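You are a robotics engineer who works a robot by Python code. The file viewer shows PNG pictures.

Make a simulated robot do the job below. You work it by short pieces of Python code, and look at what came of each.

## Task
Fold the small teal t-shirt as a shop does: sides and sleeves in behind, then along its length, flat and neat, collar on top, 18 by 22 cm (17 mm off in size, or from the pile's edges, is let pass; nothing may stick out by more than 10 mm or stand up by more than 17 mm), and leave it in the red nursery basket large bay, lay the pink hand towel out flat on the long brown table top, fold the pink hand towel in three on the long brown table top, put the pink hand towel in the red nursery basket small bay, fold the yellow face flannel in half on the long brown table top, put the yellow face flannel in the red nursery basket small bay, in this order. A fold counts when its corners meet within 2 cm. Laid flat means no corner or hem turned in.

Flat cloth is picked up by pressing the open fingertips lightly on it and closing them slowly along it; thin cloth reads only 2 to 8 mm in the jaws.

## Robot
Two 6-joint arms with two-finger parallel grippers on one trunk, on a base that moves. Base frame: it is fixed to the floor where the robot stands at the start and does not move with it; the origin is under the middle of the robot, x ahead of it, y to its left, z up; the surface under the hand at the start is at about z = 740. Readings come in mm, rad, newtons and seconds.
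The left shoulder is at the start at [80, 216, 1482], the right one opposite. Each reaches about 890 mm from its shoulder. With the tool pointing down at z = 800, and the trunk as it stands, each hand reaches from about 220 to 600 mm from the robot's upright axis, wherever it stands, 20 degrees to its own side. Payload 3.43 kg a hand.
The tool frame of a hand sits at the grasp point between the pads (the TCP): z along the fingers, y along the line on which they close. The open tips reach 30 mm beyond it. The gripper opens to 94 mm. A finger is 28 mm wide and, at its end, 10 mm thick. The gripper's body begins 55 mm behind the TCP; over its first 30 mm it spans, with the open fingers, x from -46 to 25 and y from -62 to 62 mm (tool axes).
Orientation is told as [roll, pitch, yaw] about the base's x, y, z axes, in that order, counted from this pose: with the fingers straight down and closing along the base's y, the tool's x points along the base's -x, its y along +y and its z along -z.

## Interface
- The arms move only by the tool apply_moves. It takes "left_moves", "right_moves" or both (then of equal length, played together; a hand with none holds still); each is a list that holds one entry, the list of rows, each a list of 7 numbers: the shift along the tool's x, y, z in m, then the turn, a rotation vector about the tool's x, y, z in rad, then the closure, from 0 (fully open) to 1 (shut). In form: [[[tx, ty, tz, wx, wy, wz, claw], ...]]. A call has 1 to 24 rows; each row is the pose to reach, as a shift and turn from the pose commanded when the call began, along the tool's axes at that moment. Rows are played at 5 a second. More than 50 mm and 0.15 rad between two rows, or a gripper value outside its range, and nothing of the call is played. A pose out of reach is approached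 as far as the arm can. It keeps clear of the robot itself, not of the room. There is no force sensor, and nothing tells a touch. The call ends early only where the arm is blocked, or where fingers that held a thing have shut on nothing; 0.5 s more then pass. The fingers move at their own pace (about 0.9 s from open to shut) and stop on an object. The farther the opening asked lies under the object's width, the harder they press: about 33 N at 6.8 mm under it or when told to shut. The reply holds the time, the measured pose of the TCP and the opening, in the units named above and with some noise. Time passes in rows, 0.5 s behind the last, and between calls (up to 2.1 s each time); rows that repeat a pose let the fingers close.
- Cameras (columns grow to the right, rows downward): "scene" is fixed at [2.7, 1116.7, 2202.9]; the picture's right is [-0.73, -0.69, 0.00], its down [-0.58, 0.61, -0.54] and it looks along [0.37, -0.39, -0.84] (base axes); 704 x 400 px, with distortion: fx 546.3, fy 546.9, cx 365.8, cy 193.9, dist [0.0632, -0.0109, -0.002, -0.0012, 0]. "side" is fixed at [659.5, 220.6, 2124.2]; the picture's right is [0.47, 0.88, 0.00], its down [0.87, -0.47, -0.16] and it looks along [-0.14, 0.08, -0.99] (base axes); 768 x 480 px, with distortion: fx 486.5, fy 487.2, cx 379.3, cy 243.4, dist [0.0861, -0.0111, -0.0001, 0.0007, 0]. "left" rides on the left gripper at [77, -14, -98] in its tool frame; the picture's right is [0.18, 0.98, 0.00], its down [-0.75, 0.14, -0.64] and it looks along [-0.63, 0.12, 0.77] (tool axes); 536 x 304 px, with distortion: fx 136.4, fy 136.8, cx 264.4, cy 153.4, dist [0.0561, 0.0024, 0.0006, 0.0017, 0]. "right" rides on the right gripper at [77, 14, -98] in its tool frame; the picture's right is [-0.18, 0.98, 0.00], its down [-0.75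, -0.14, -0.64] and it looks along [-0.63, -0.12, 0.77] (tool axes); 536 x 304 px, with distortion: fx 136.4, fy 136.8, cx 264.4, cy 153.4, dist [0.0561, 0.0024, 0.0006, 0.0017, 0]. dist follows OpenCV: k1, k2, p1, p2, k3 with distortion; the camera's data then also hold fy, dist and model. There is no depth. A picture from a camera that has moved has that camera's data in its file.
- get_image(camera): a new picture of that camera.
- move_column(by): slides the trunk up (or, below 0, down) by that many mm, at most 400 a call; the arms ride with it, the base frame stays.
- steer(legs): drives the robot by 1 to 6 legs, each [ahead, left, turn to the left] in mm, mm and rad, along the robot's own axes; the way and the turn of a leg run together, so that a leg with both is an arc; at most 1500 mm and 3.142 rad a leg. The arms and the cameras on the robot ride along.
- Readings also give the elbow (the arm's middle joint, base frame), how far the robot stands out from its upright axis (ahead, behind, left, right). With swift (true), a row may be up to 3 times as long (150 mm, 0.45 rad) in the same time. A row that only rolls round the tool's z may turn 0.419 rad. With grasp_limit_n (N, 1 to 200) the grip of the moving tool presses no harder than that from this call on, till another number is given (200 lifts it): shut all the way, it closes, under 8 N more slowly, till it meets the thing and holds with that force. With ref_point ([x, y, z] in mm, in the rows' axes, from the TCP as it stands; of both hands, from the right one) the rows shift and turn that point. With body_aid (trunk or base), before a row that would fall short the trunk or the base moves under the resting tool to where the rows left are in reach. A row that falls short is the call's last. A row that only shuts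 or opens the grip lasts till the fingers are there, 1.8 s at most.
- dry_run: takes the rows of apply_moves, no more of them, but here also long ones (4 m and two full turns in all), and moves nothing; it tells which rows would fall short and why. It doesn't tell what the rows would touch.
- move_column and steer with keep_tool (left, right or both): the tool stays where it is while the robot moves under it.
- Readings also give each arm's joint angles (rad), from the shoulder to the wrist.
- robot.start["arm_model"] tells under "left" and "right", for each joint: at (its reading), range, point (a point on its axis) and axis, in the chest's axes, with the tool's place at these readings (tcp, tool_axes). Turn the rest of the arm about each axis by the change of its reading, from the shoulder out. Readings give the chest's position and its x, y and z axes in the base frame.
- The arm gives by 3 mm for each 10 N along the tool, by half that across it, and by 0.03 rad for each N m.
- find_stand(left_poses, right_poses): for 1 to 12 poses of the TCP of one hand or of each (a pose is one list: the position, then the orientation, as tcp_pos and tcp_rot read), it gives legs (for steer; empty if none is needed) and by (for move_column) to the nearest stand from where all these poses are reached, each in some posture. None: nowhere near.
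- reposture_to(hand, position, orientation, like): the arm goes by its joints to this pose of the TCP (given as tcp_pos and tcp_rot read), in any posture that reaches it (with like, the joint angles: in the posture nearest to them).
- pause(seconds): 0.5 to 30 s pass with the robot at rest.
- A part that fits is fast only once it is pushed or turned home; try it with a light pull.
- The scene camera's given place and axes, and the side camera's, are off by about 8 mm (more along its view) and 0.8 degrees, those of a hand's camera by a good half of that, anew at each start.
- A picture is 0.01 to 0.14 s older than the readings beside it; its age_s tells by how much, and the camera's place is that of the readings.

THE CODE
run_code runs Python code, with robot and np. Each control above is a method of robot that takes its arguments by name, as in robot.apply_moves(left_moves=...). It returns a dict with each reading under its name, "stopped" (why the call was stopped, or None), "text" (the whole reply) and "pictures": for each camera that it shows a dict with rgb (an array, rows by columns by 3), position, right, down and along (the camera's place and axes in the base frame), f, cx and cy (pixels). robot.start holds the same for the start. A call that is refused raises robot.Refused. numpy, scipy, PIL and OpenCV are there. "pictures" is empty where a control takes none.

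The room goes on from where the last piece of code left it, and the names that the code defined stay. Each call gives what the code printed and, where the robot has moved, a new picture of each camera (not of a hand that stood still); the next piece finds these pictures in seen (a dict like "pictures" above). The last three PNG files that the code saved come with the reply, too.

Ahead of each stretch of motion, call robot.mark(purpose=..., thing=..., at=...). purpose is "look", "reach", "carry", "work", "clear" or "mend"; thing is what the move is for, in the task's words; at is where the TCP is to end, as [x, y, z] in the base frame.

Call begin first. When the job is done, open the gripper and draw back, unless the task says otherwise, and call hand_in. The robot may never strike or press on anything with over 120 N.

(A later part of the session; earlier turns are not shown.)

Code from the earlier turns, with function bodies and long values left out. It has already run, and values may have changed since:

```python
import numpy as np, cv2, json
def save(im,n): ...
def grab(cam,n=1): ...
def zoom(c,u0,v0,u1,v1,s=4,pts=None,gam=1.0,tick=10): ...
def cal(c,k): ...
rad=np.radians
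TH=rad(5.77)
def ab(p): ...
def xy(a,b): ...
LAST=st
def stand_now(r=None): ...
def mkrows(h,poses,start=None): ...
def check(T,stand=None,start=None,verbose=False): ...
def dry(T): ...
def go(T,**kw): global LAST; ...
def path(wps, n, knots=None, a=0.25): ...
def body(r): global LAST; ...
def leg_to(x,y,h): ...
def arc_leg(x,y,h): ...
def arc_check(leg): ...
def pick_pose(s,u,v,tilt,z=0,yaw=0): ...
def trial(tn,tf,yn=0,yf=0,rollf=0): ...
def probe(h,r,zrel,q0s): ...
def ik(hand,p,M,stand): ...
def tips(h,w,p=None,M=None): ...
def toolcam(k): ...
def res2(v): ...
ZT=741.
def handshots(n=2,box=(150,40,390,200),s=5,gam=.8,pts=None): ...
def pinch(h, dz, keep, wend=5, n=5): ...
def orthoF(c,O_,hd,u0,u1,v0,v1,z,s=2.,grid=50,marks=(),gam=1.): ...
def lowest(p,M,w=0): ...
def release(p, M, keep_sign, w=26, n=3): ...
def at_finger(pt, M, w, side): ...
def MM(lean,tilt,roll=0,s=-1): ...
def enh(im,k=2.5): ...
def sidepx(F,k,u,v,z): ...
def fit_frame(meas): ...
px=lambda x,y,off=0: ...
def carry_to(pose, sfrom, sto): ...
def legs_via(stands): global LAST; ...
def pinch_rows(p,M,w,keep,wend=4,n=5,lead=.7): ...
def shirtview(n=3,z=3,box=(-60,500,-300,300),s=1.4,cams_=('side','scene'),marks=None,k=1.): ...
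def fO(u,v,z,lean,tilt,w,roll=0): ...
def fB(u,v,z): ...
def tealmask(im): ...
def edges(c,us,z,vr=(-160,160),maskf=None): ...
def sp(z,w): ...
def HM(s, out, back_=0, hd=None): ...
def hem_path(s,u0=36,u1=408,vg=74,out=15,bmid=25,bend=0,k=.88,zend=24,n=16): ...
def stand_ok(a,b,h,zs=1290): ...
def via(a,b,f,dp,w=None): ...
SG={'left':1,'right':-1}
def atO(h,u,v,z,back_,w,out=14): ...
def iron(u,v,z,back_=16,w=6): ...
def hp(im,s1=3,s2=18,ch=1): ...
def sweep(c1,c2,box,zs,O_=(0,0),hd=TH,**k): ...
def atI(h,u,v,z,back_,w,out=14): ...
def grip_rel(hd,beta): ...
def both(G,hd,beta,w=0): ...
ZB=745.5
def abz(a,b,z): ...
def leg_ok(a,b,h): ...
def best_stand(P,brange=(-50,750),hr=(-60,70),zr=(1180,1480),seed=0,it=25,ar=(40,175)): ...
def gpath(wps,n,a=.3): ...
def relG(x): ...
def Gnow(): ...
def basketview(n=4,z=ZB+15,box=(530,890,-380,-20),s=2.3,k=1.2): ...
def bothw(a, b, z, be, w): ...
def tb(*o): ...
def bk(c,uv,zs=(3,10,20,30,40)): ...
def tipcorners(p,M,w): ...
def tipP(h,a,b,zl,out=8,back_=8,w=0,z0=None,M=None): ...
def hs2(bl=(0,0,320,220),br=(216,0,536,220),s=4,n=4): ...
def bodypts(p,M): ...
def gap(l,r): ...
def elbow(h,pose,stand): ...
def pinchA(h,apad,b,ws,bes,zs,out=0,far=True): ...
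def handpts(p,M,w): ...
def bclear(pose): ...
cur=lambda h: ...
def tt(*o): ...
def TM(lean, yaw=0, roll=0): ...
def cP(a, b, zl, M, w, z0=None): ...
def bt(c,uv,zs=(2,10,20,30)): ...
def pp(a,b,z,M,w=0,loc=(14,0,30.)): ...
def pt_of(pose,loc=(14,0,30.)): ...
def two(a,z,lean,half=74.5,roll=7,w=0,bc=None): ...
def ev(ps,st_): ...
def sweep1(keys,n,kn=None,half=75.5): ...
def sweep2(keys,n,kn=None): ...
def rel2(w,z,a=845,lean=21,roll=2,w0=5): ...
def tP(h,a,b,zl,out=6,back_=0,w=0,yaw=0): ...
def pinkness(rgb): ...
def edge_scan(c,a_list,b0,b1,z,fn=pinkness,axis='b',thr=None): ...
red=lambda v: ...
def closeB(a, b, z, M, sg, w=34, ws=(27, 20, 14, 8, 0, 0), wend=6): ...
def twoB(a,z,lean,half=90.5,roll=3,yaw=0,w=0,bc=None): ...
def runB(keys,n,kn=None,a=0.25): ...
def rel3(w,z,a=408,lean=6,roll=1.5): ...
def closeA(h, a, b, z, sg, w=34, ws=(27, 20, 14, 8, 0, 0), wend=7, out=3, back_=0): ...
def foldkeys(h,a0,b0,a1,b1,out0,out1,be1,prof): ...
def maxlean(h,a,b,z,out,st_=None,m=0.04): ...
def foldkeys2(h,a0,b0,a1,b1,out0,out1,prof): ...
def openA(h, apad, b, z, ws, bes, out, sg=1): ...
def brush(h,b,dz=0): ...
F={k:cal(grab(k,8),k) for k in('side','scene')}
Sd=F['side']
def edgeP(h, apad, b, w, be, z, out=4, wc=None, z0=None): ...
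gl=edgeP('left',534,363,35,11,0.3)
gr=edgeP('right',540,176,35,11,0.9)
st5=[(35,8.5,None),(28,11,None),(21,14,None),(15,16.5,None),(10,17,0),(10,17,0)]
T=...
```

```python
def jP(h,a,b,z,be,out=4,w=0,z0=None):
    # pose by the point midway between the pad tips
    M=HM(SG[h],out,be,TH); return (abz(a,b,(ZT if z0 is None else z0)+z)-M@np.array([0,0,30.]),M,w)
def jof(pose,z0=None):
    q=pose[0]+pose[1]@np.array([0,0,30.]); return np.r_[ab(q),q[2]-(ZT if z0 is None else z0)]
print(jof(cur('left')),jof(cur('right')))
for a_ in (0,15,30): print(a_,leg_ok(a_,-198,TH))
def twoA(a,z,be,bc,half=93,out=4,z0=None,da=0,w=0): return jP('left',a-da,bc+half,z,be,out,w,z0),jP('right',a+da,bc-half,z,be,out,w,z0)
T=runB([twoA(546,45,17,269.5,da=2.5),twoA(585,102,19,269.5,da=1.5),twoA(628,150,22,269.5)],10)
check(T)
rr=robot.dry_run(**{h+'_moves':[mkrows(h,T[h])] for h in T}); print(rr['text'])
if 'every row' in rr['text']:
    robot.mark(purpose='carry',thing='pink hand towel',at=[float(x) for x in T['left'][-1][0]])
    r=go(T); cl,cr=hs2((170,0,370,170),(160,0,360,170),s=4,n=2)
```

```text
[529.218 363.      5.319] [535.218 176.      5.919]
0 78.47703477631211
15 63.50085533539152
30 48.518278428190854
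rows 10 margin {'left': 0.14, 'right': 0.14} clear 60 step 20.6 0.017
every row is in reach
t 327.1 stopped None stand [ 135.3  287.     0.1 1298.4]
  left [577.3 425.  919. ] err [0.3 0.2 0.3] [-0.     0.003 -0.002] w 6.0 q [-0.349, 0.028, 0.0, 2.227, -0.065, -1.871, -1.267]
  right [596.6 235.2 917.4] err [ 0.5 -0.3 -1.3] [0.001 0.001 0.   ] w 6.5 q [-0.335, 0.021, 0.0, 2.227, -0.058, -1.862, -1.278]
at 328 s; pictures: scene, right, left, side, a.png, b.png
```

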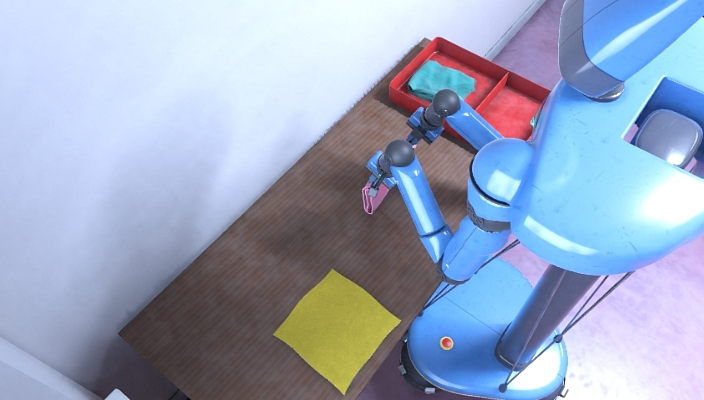

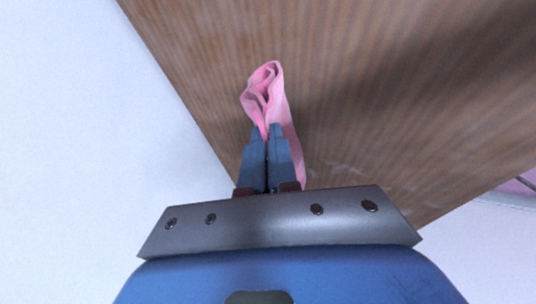

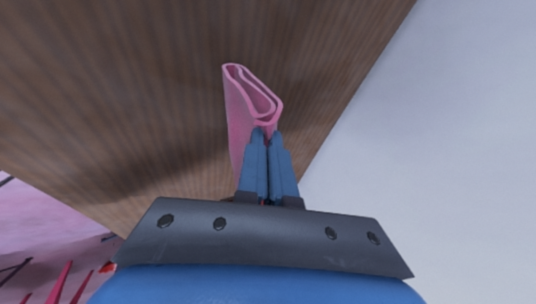

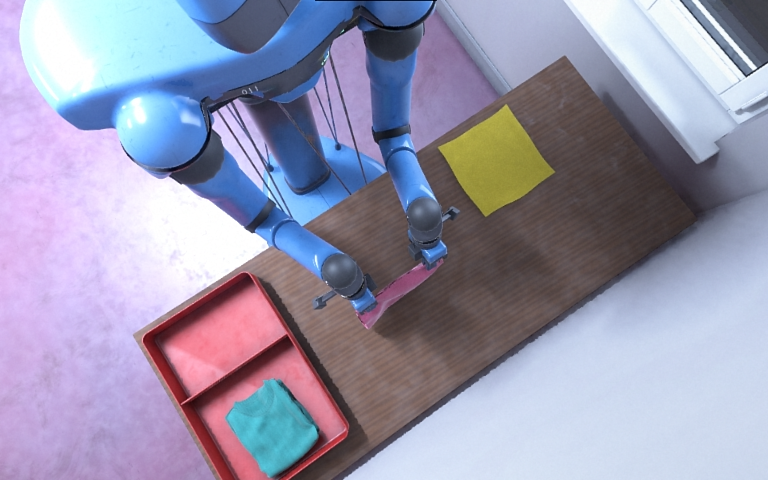

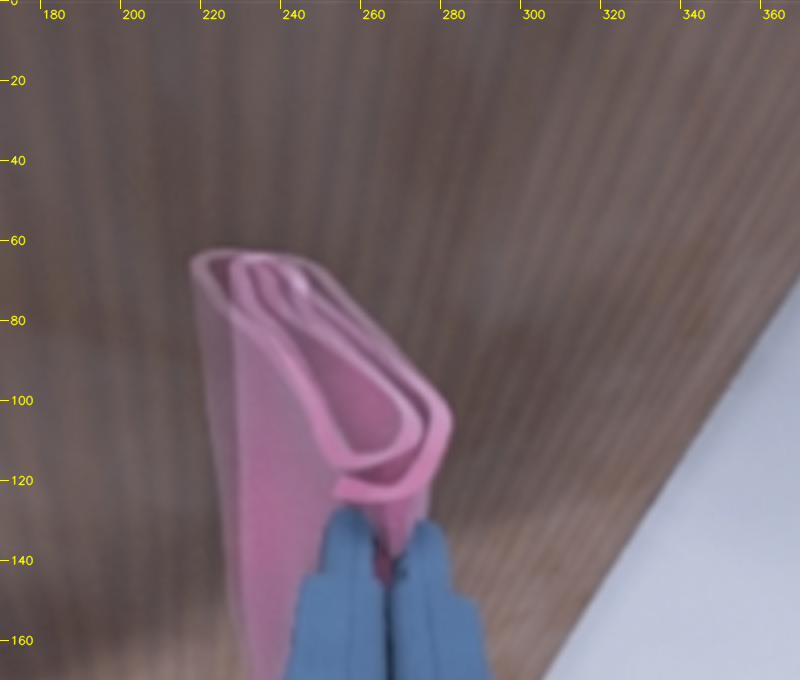

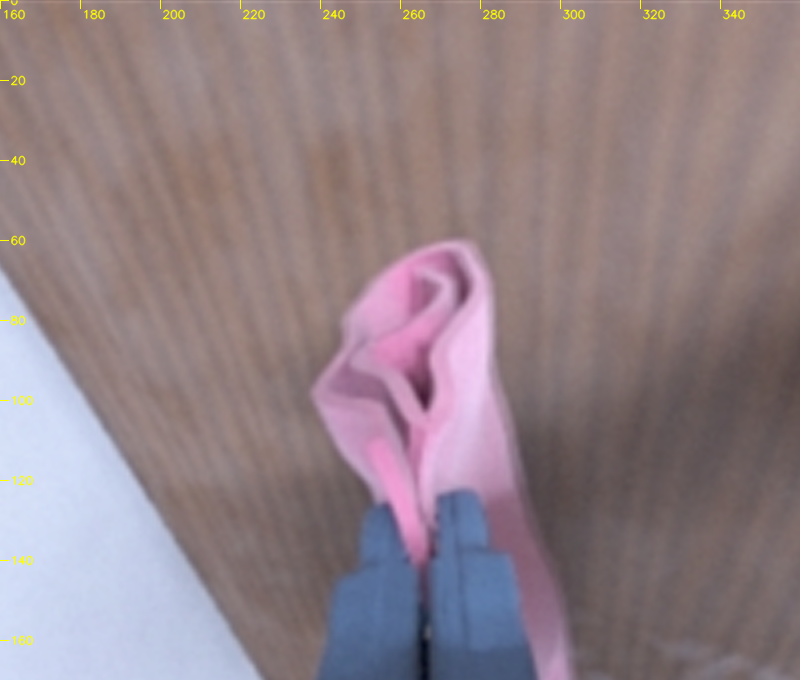

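```python
robot.mark(purpose='carry',thing='pink hand towel',at=[float(x) for x in abz(480,-108,ZB+260)])
body(robot.move_column(by=85))
if not LAST['stopped'] and min(LAST['left_gripper_width'],LAST['right_gripper_width'])>2:
    legs,trace=legs_via([(*xy(20,-198),TH)])
    print(min(leg_ok(*ab(np.array(t_[:2])),t_[2]) for t_ in trace))
    body(robot.steer(legs=legs)); print(ab(np.array(stand_now()[:2])),jof(cur('left'),ZB),jof(cur('right'),ZB))
    cl,cr=hs2((110,0,430,200),(100,0,420,200),s=3,n=1)
```

```text
t 329.6 stopped None stand [ 135.5  286.9    0.1 1382.9]
  left [ 577.7  425.3 1003.1] err [0. 0. 0.] [0. 0. 0.] w 6.0 q [-0.347, 0.028, 0.0, 2.225, -0.065, -1.871, -1.269]
  right [ 596.7  235.2 1001.8] err [0. 0. 0.] [0. 0. 0.] w 6.5 q [-0.335, 0.021, 0.0, 2.229, -0.058, -1.862, -1.278]
[137.9, 287.1, 0.102] [-715.0, 125.0]
legs [[-143.39, -469.91, 0.0]] cord clearance 42 a range 20.0 156.0
57.85242979701229
t 333.1 stopped None stand [  36.4   -186.6      0.098 1382.9  ]
  left [ 478.8  -48.6 1004.1] err [0. 0. 0.] [0. 0. 0.] w 6.0 q [-0.349, 0.028, 0.0, 2.227, -0.066, -1.873, -1.267]
  right [ 497.9 -238.4 1002.5] err [0. 0. 0.] [0. 0. 0.] w 6.5 q [-0.335, 0.021, 0.0, 2.229, -0.058, -1.862, -1.278]
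[34.9, -183.2, 0.098] [-714.0, 126.0]
[  17.456 -189.314] [482.62  -98.499 230.814] [ 482.653 -285.073  229.272]
at 334 s; pictures: scene, right, left, side, a.png, b.png
```

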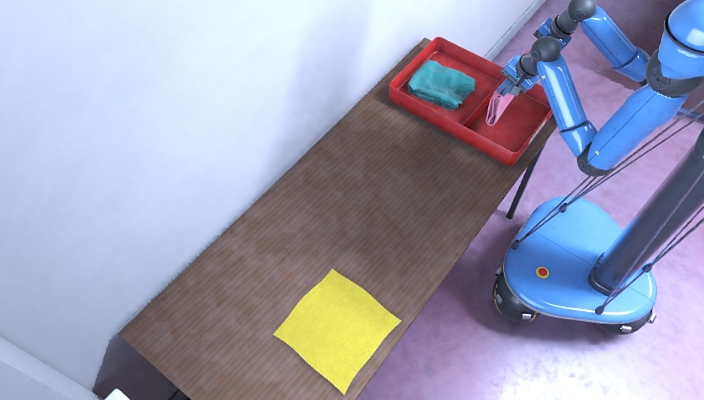

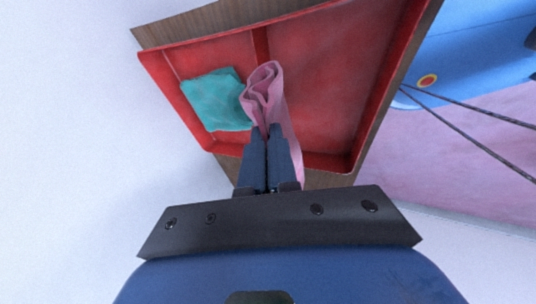

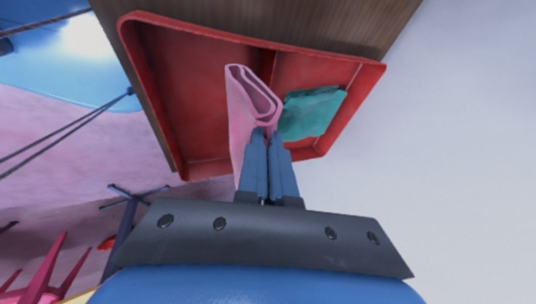

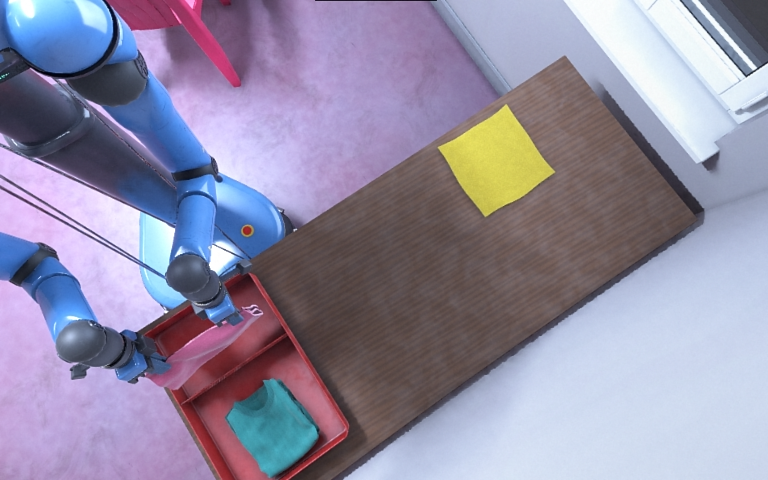

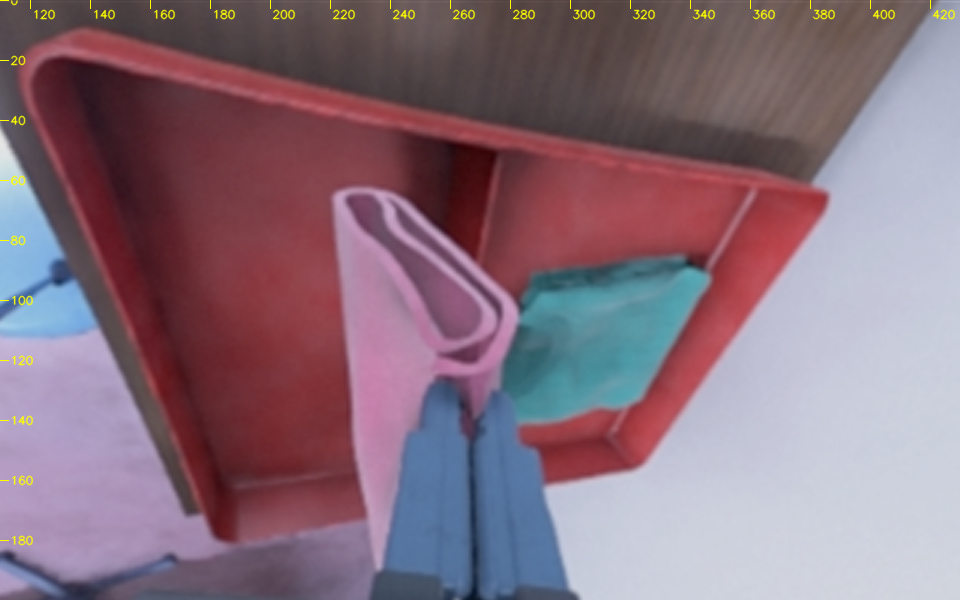

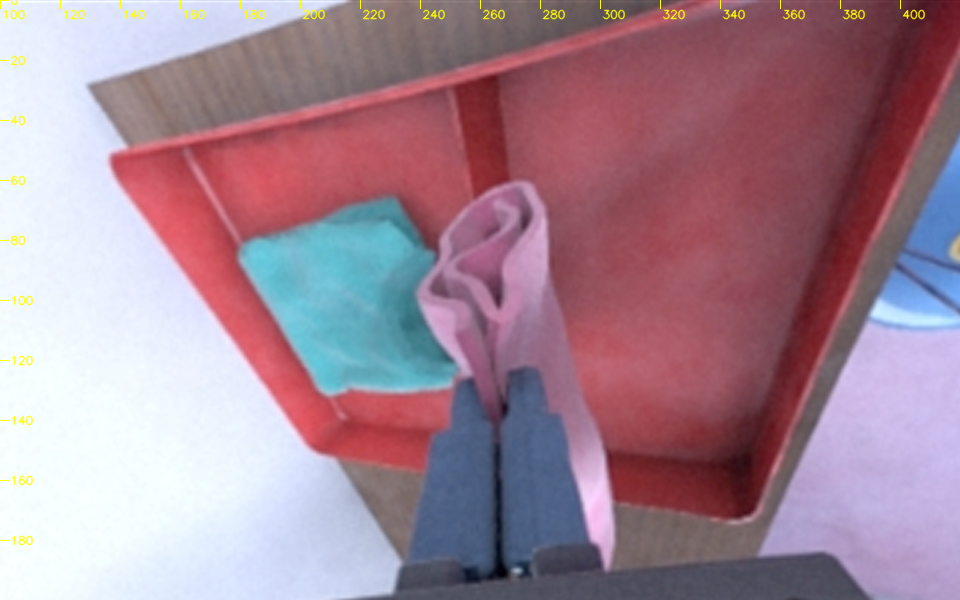

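```python
Sd=cal(grab('side',1),'side'); Sc=cal(grab('scene',1),'scene'); cl=cal(grab('left',1),'left'); cr=cal(grab('right',1),'right')
save(zoom(Sd,135,285,285,405,6),'a.png'); save(zoom(Sc,470,70,540,140,10),'b.png')
print(tb((cl,(229,63)),(Sc,(491,125))))
keys=[twoA(505,150,16,-201,z0=ZB),twoA(503,118,15,-201,z0=ZB),twoA(470,92,15,-201,z0=ZB),twoA(435,55,15,-201,z0=ZB),twoA(414,24,14,-201,z0=ZB),twoA(410,13,13,-201,z0=ZB)]
T=runB(keys,16,a=.2); check(T); print([bclear((p[0],p[1],7)) for p in T['left']],[bclear((p[0],p[1],7)) for p in T['right']])
```

```text
(array([470.6, -59. ]), np.float64(117.5), [np.float64(0.9), np.float64(0.4)])
rows 16 margin {'left': 0.15, 'right': 0.16} clear 60 step 20.1 0.023
[150.9, 140.0, 125.0, 110.0, 95.2, 80.4, 66.7, 58.5, 53.5, 50.0, 48.7, 47.6, 38.7, 26.6, 17.8, 11.6] [154.8, 143.0, 126.6, 110.5, 95.0, 80.2, 66.9, 59.1, 54.3, 50.9, 49.7, 48.6, 38.5, 26.5, 17.8, 11.6]
at 334 s; pictures: a.png, b.png
```

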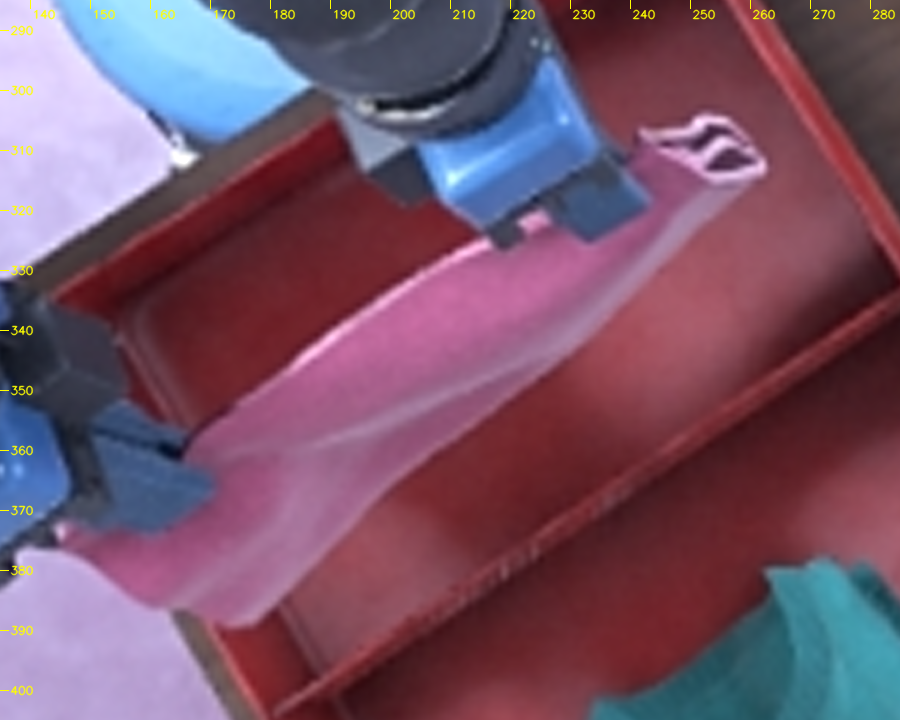

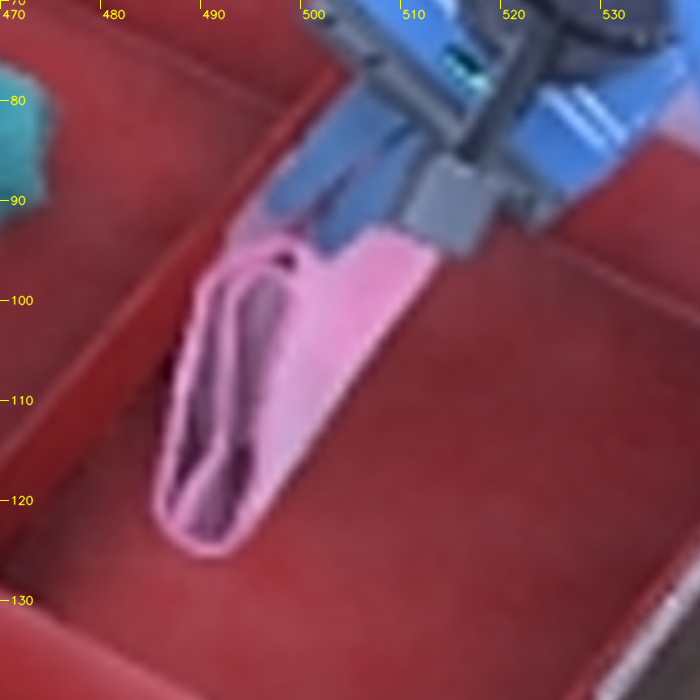

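```python
print(tb((cr,(272,62)),(Sd,(174,388))),bk(cr,(272,62),(105,115,125)))
keys=[twoA(522,150,16,-202,z0=ZB),twoA(524,113,15,-202,z0=ZB),twoA(488,97,15,-202,z0=ZB),twoA(447,62,15,-202,z0=ZB),twoA(418,28,14,-202,z0=ZB),twoA(411,15,13,-202,z0=ZB)]
T=runB(keys,18,a=.2); check(T); print(min(bclear((p[0],p[1],7)) for h in T for p in T[h]))
rr=robot.dry_run(**{h+'_moves':[mkrows(h,T[h])] for h in T}); print(rr['text'])
if 'every row' in rr['text']:
    robot.mark(purpose='carry',thing='pink hand towel',at=[float(x) for x in T['left'][-1][0]])
    r=go(T); cl,cr=hs2((200,60,400,190),(130,60,330,190),s=5,n=3)
    F={k:cal(grab(k,4),k) for k in('side','scene')}
    save(np.hstack([orthoF(F[k],(0,0),TH,330,590,-380,-20,ZB+12,s=2,gam=1.) for k in F]),'c.png')
```

```text
(array([ 517.7, -326.8]), np.float64(114.4), [np.float64(5.2), np.float64(3.1)]) [(105, ([516, -320],)), (115, ([512, -323],)), (125, ([508, -325],))]
rows 18 margin {'left': 0.15, 'right': 0.16} clear 60 step 20.8 0.021
13.6
every row is in reach
t 338.1 stopped None stand [  36.5   -184.5      0.098 1383.   ]
  left [413.3 -64.2 789.7] err [0.3 1.5 0. ] [-0.004  0.     0.003] w 5.3 q [-0.426, -0.19, 0.0, 1.778, -0.028, -1.353, -1.145]
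  right [ 432.4 -253.6  791.2] err [0.3 1.3 1.5] [ 0.002 -0.004  0.   ] w 6.5 q [-0.344, -0.216, 0.0, 1.806, -0.01, -1.347, -1.236]
at 338 s; pictures: scene, right, left, side, a.png, b.png, c.png
```

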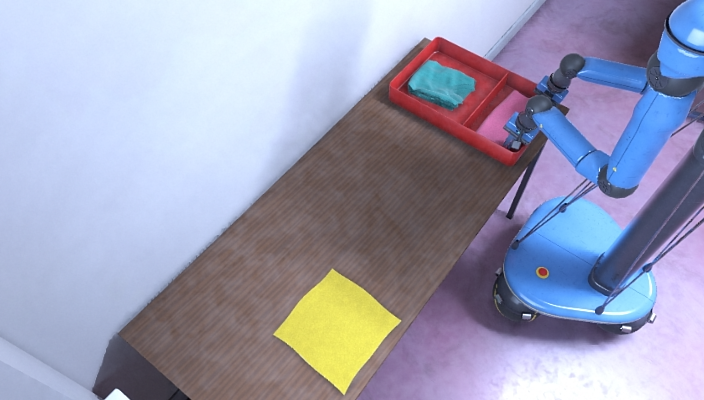

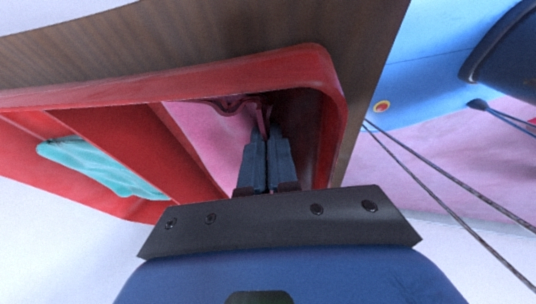

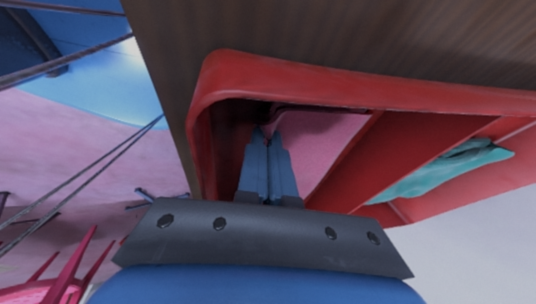

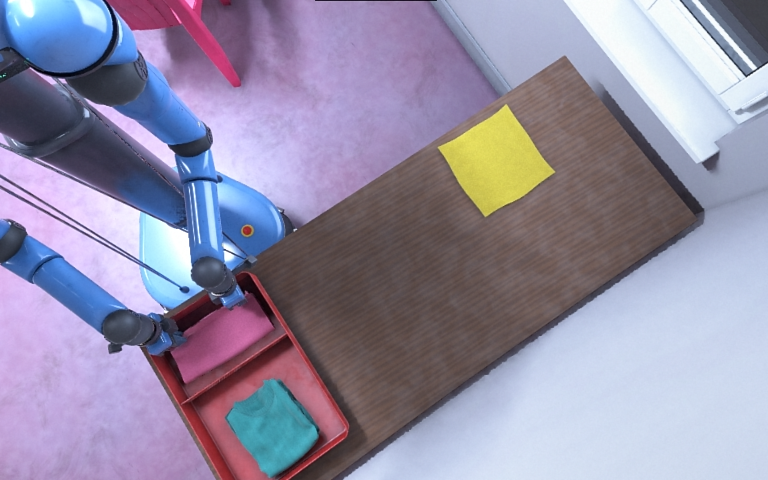

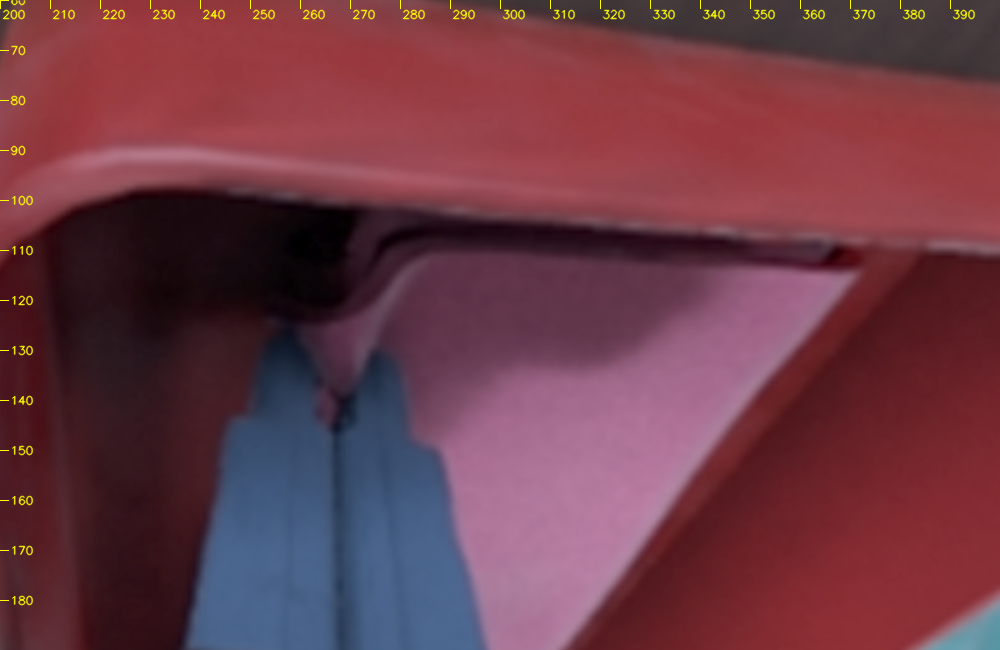

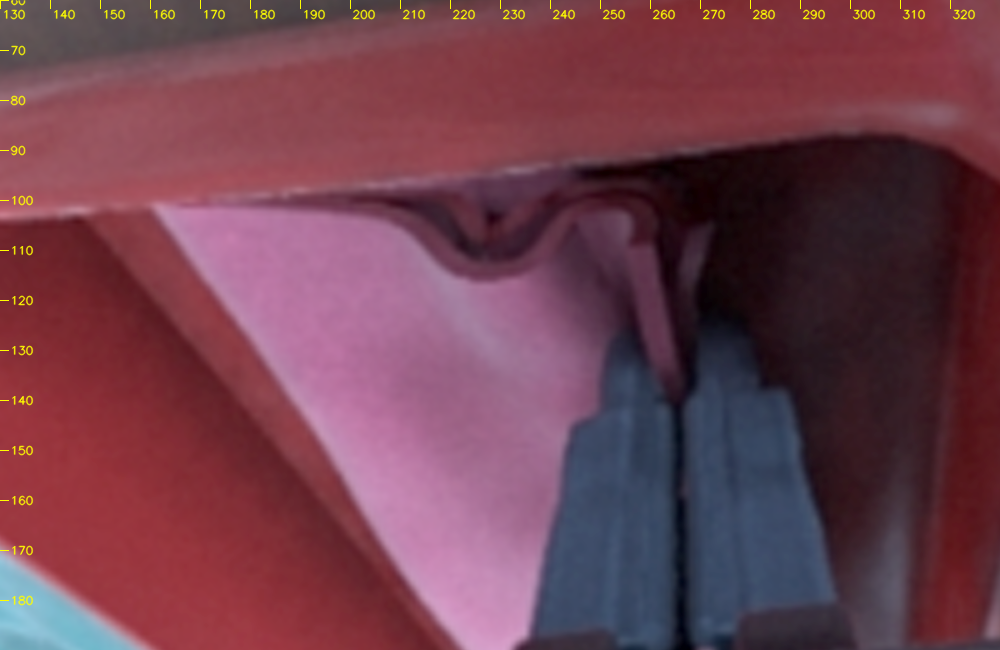

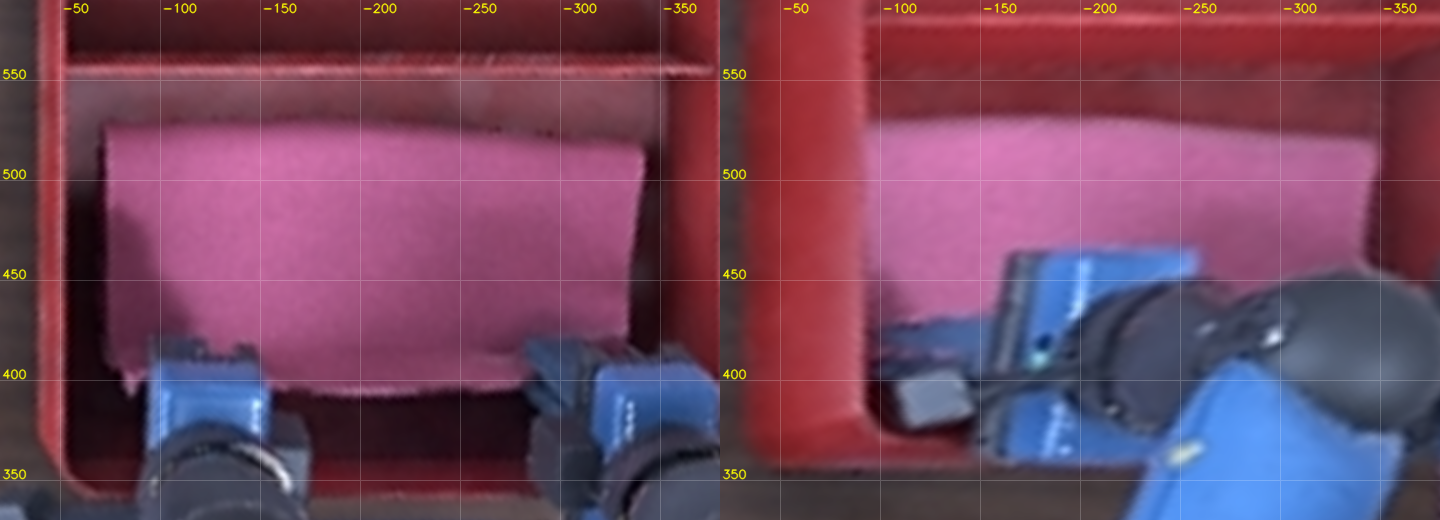

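```python
k1=[twoA(409,13,12,-202,z0=ZB,w=0),twoA(409,13,10,-202,z0=ZB,w=16),twoA(408,15,8,-202,z0=ZB,w=26)]
k2=[twoA(402,28,4,-202,z0=ZB,w=26),twoA(405,48,3,-202,z0=ZB,w=26,half=96,out=7),twoA(420,72,3,-202,z0=ZB,w=20,half=104,out=10)]
T={'left':[k[0] for k in k1]+path([k1[-1][0]]+[k[0] for k in k2],5),'right':[k[1] for k in k1]+path([k1[-1][1]]+[k[1] for k in k2],5)}
check(T); print([bclear((p[0],p[1],max(p[2],7))) for p in T['left']])
robot.mark(purpose='clear',thing='pink hand towel',at=[float(x) for x in T['left'][-1][0]])
r=go(T); cl,cr=hs2((200,60,400,190),(130,60,330,190),s=5,n=4)
F={k:cal(grab(k,6),k) for k in('side','scene')}
save(np.hstack([orthoF(F[k],(0,0),TH,330,590,-380,-20,ZB+12,s=2,gam=1.) for k in F]),'c.png')
```

```text
rows 8 margin {'left': 0.33, 'right': 0.31} clear 60 step 17.8 0.044
[12.6, 13.8, 10.5, 9.4, 10.4, 15.3, 25.7, 36.3]
t 340.3 stopped None stand [  36.9   -184.6      0.098 1382.9  ]
  left [426.4 -49.3 846.8] err [ 0.7  1.  -0.2] [-0.001 -0.003  0.002] w 20.2 q [-0.264, -0.096, 0.0, 1.876, 0.155, -1.679, -1.283]
  right [ 447.5 -266.6  847.5] err [-0.1  1.   0.5] [-0.004  0.006  0.001] w 19.6 q [-0.187, -0.106, 0.0, 1.888, 0.161, -1.703, -1.363]
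at 340 s; pictures: scene, right, left, side, a.png, b.png, c.png
```

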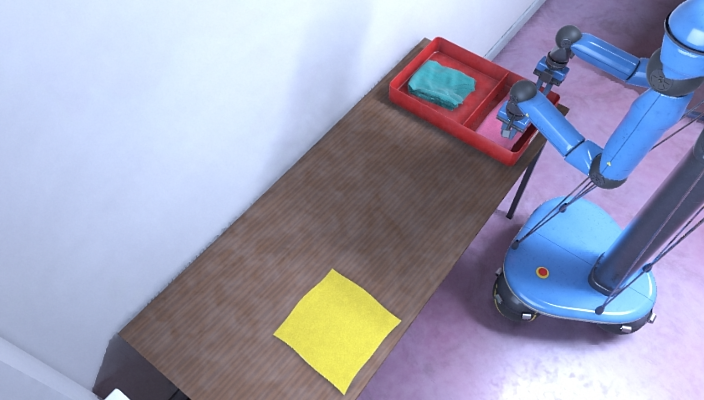

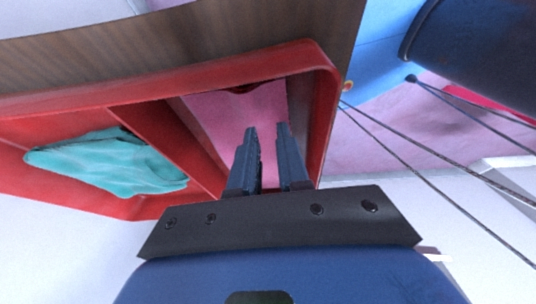

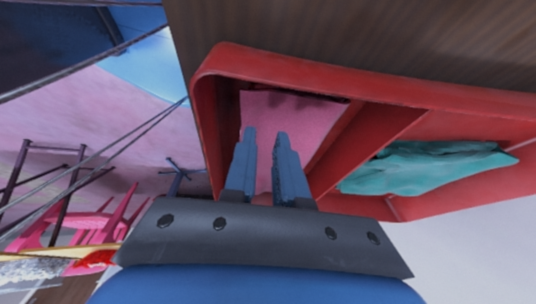

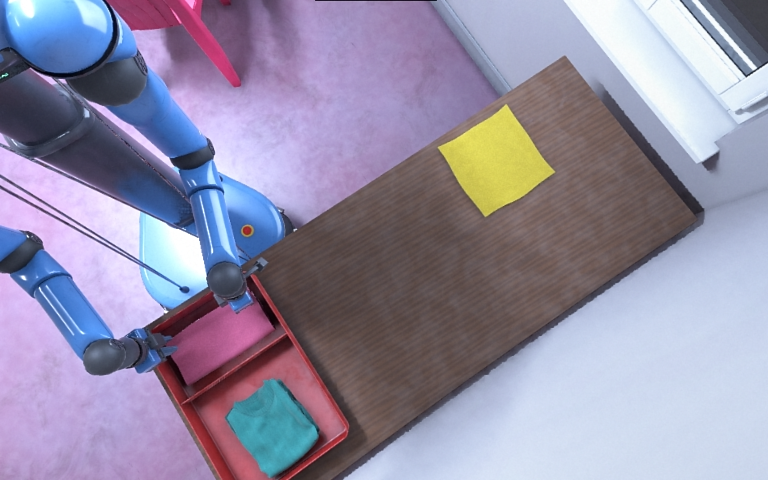

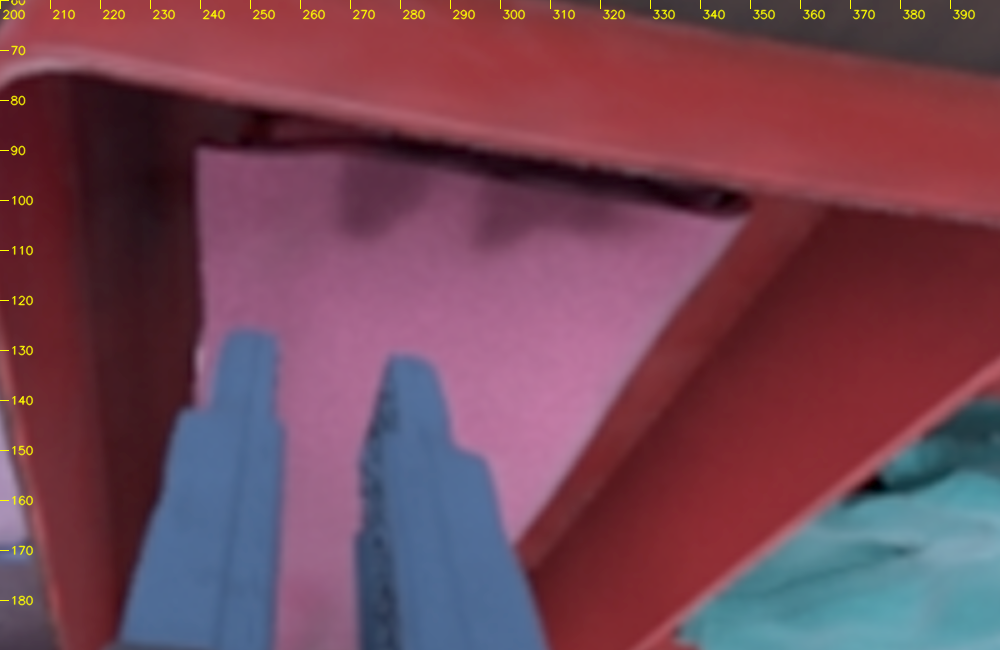

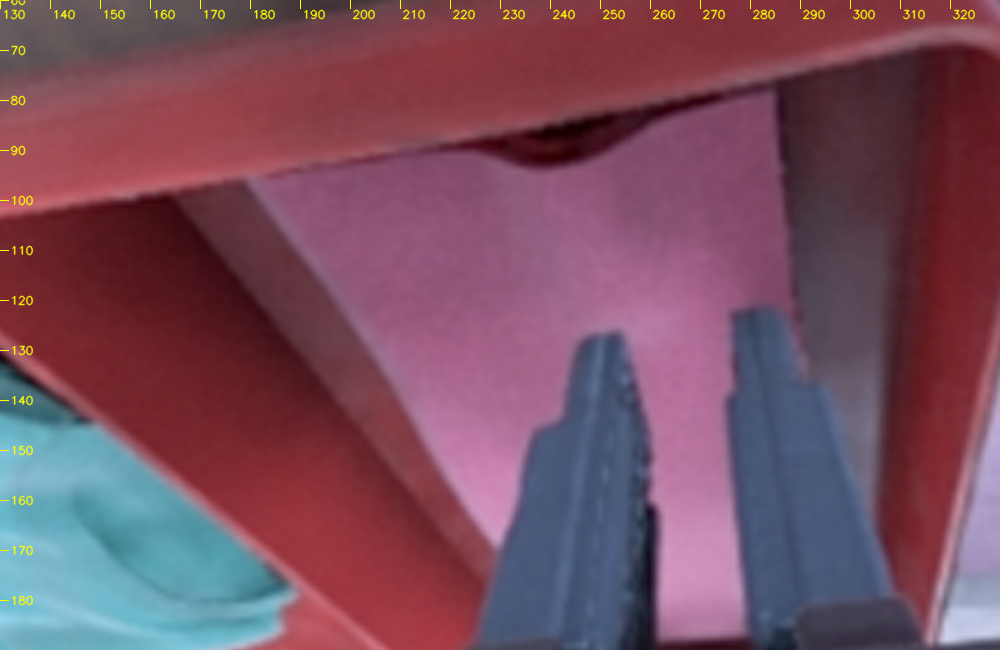

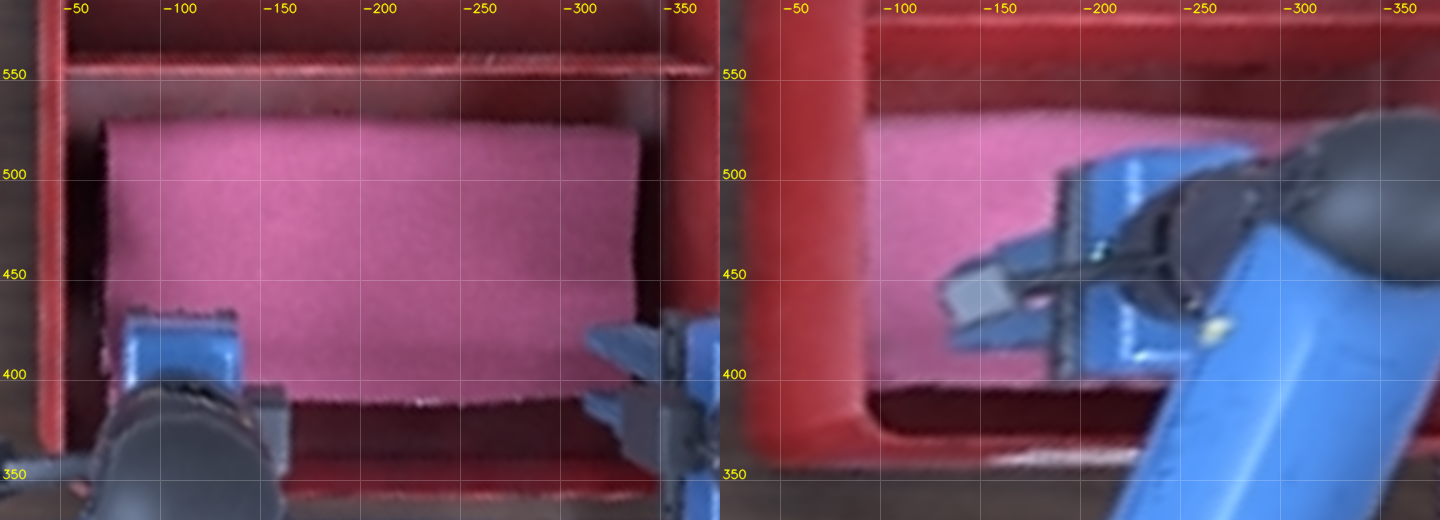

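```python
cl=cal(grab('left',12),'left'); cr=cal(grab('right',12),'right'); Sd=cal(grab('side',12),'side'); Sc=cal(grab('scene',12),'scene')
save(zoom(cl,225,70,365,115,8,gam=0.45),'a.png'); save(zoom(cr,165,65,305,110,8,gam=0.45),'b.png'); save(zoom(Sd,150,280,290,400,7,gam=0.7),'c.png')
print(bk(cl,(239,89.5),(10,15,20,25)),bk(cl,(250,85),(3,8,12)),bk(cr,(285,78),(10,15,20)))
```

```text
[(10, ([389, -81],)), (15, ([389, -78],)), (20, ([389, -76],)), (25, ([390, -73],))] [(3, ([401, -76],)), (8, ([401, -74],)), (12, ([401, -72],))] [(10, ([394, -332],)), (15, ([395, -334],)), (20, ([395, -336],))]
at 340 s; pictures: a.png, b.png, c.png
```

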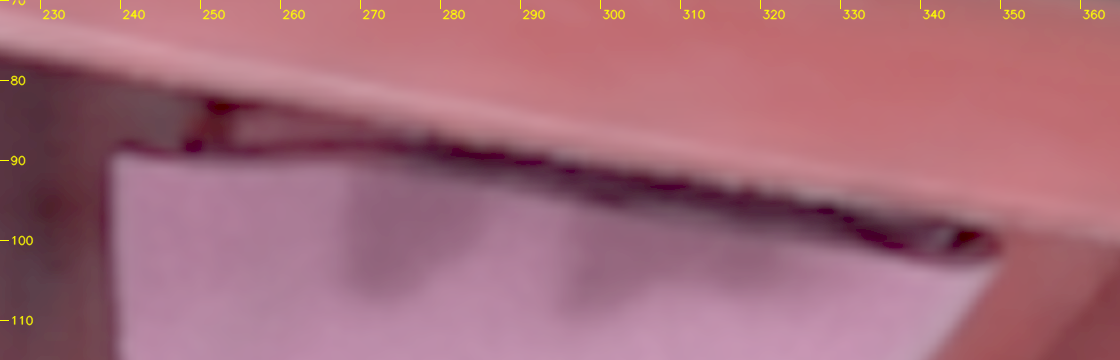

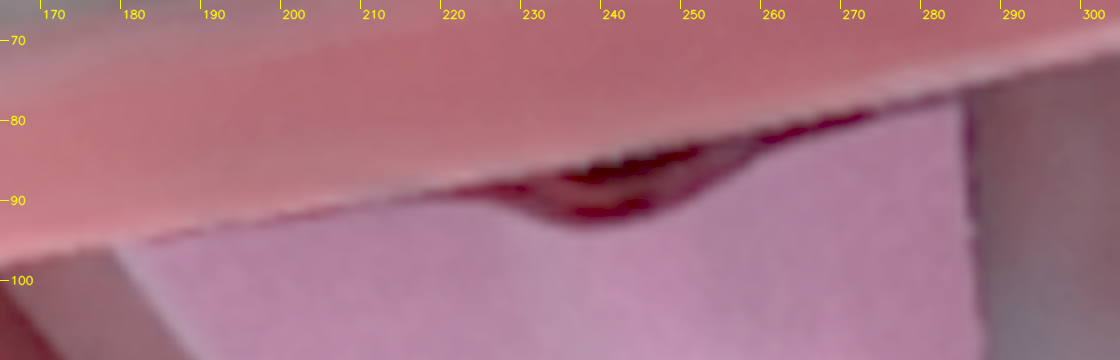

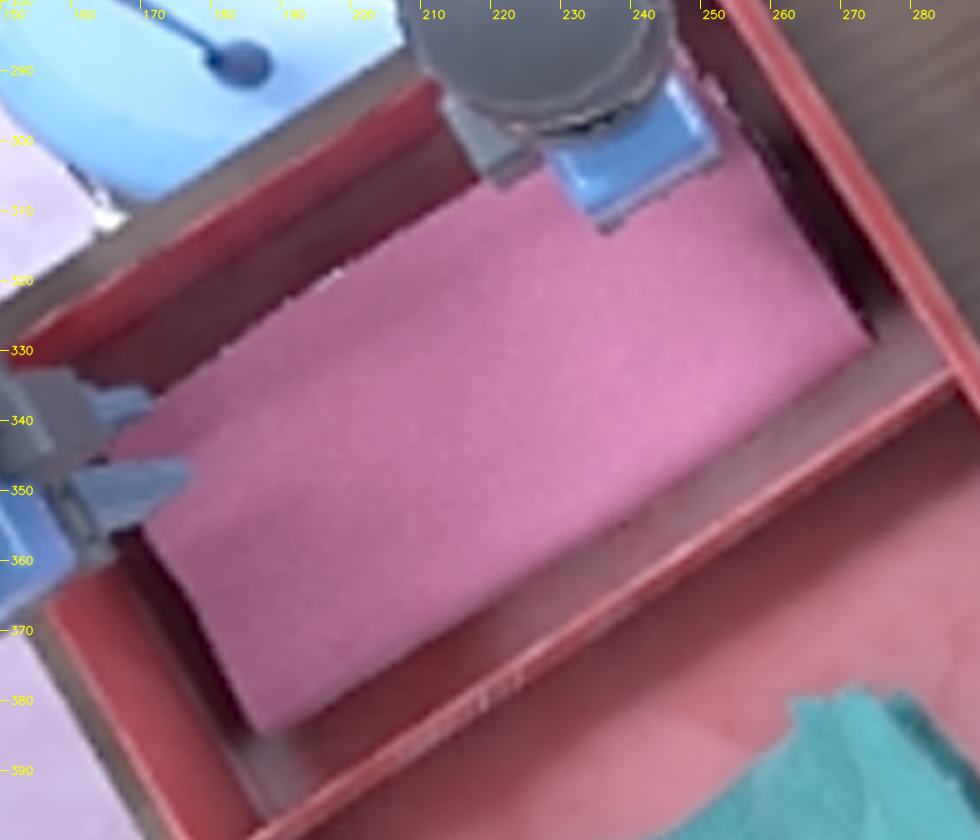

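```python
ST4=(*xy(45,731),TH,stand_now()[3]); now=stand_now()
print(ev([(tP('left',577,828,0,out=13,w=34),tP('right',573,628,0,out=13,w=34)),(tP('left',392,835,10,out=10,back_=35),tP('right',388,633,10,out=10,back_=35)),(tP('left',330,835,12,out=5,back_=3,w=44),tP('right',330,633,12,out=5,back_=3,w=44))],ST4))
pL=tP('left',560,838,125,out=13,back_=12,w=34); pR=tP('right',556,620,125,out=13,back_=12,w=34)
cA=carry_to(pL,ST4,now); cB=carry_to(pR,ST4,now)
T={'left':path([cur('left'),via(cur('left'),cA,.3,(0,0,22)),cA],7),'right':path([cur('right'),via(cur('right'),cB,.3,(0,0,22)),cB],7)}
check(T); print([bclear(p) for p in T['left']],[bclear(p) for p in T['right']])
legs,trace=legs_via([ST4[:3]]); print(min(leg_ok(*ab(np.array(t_[:2])),t_[2]) for t_ in trace))
rr=robot.dry_run(**{h+'_moves':[mkrows(h,T[h])] for h in T}); print(rr['text'])
if 'every row' in rr['text']:
    robot.mark(purpose='reach',thing='yellow face flannel',at=[float(x) for x in pL[0]])
    r=go(T)
    if not r['stopped']:
        legs,trace=legs_via([ST4[:3]]); body(robot.steer(legs=legs)); print(ab(np.array(stand_now()[:2])))
        hvL=tP('left',570,838,45,out=13,back_=2,w=34); hvR=tP('right',566,618,45,out=13,back_=2,w=34)
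        T={'left':path([cur('left'),hvL],5),'right':path([cur('right'),hvR],5)}; check(T); r=go(T)
        cl,cr=hs2((0,30,360,200),(176,30,536,200),s=3,n=6)
        F={k:cal(grab(k,8),k) for k in('side','scene')}
        save(np.hstack([orthoF(F[k],(0,0),TH,310,640,570,890,ZT+3,s=2.2,gam=1.1) for k in F]),'c.png')
```

```text
[(0.41, 122, [-0.14, 0.31, 1.13, 0.23, -1.42, -1.46]), (0.54, 108, [-0.48, -0.53, 1.89, -0.16, -0.74, -1.06]), (0.54, 82, [-0.44, -0.39, 1.94, 0.06, -1.46, -1.14])]
rows 7 margin {'left': 0.25, 'right': 0.24} clear 115 step 23.1 0.032
[38.8, 43.4, 48.3, 51.2, 53.3, 53.7, 52.8] [39.1, 45.8, 52.7, 57.8, 62.0, 64.7, 65.2]
legs [[25.63, 918.41, 0.0]] cord clearance 153 a range 20.0 45.0
76.81126445316607
every row is in reach
t 342.3 stopped None stand [  36.5   -184.6      0.098 1382.9  ]
  left [532.6 -20.  902.3] err [ 0.4  1.6 -1. ] [-0.003  0.002  0.   ] w 34.2 q [-0.138, 0.12, 0.0, 1.787, 0.201, -1.669, -1.412]
  right [ 550.7 -251.3  903.5] err [-0.2  1.1  0.2] [ 0.    -0.    -0.003] w 32.6 q [-0.138, 0.106, 0.0, 1.808, 0.195, -1.674, -1.41]
legs [[26.03, 918.37, 0.0]] cord clearance 153 a range 19.0 45.0
t 347.8 stopped None stand [ -18.9    735.2      0.079 1382.9  ]
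  left [479.6 890.4 903. ] err [0. 0. 0.] [0. 0. 0.] w 34.2 q [-0.138, 0.119, 0.0, 1.791, 0.201, -1.67, -1.412]
  right [493.4 658.9 902.9] err [0. 0. 0.] [0. 0. 0.] w 32.6 q [-0.138, 0.106, 0.0, 1.808, 0.195, -1.674, -1.41]
[-22.1, 735.0, 0.077] [-714.0, 126.0]
[ 55.109 733.375]
rows 5 margin {'left': 0.35, 'right': 0.35} clear 140 step 19.6 0.041
t 349.3 stopped None stand [ -19.6    736.8      0.079 1382.9  ]
  left [480.4 898.4 819.2] err [-0.8  0.7 -0.1] [-0.    -0.002  0.001] w 34.2 q [-0.113, 0.194, 0.0, 1.445, 0.22, -1.569, -1.433]
  right [500.3 666.4 819.9] err [-0.4  1.4  0.6] [-0.002 -0.002 -0.001] w 32.6 q [-0.136, 0.208, 0.0, 1.428, 0.22, -1.573, -1.452]
at 349 s; pictures: scene, right, left, side, a.png, b.png, c.png
```

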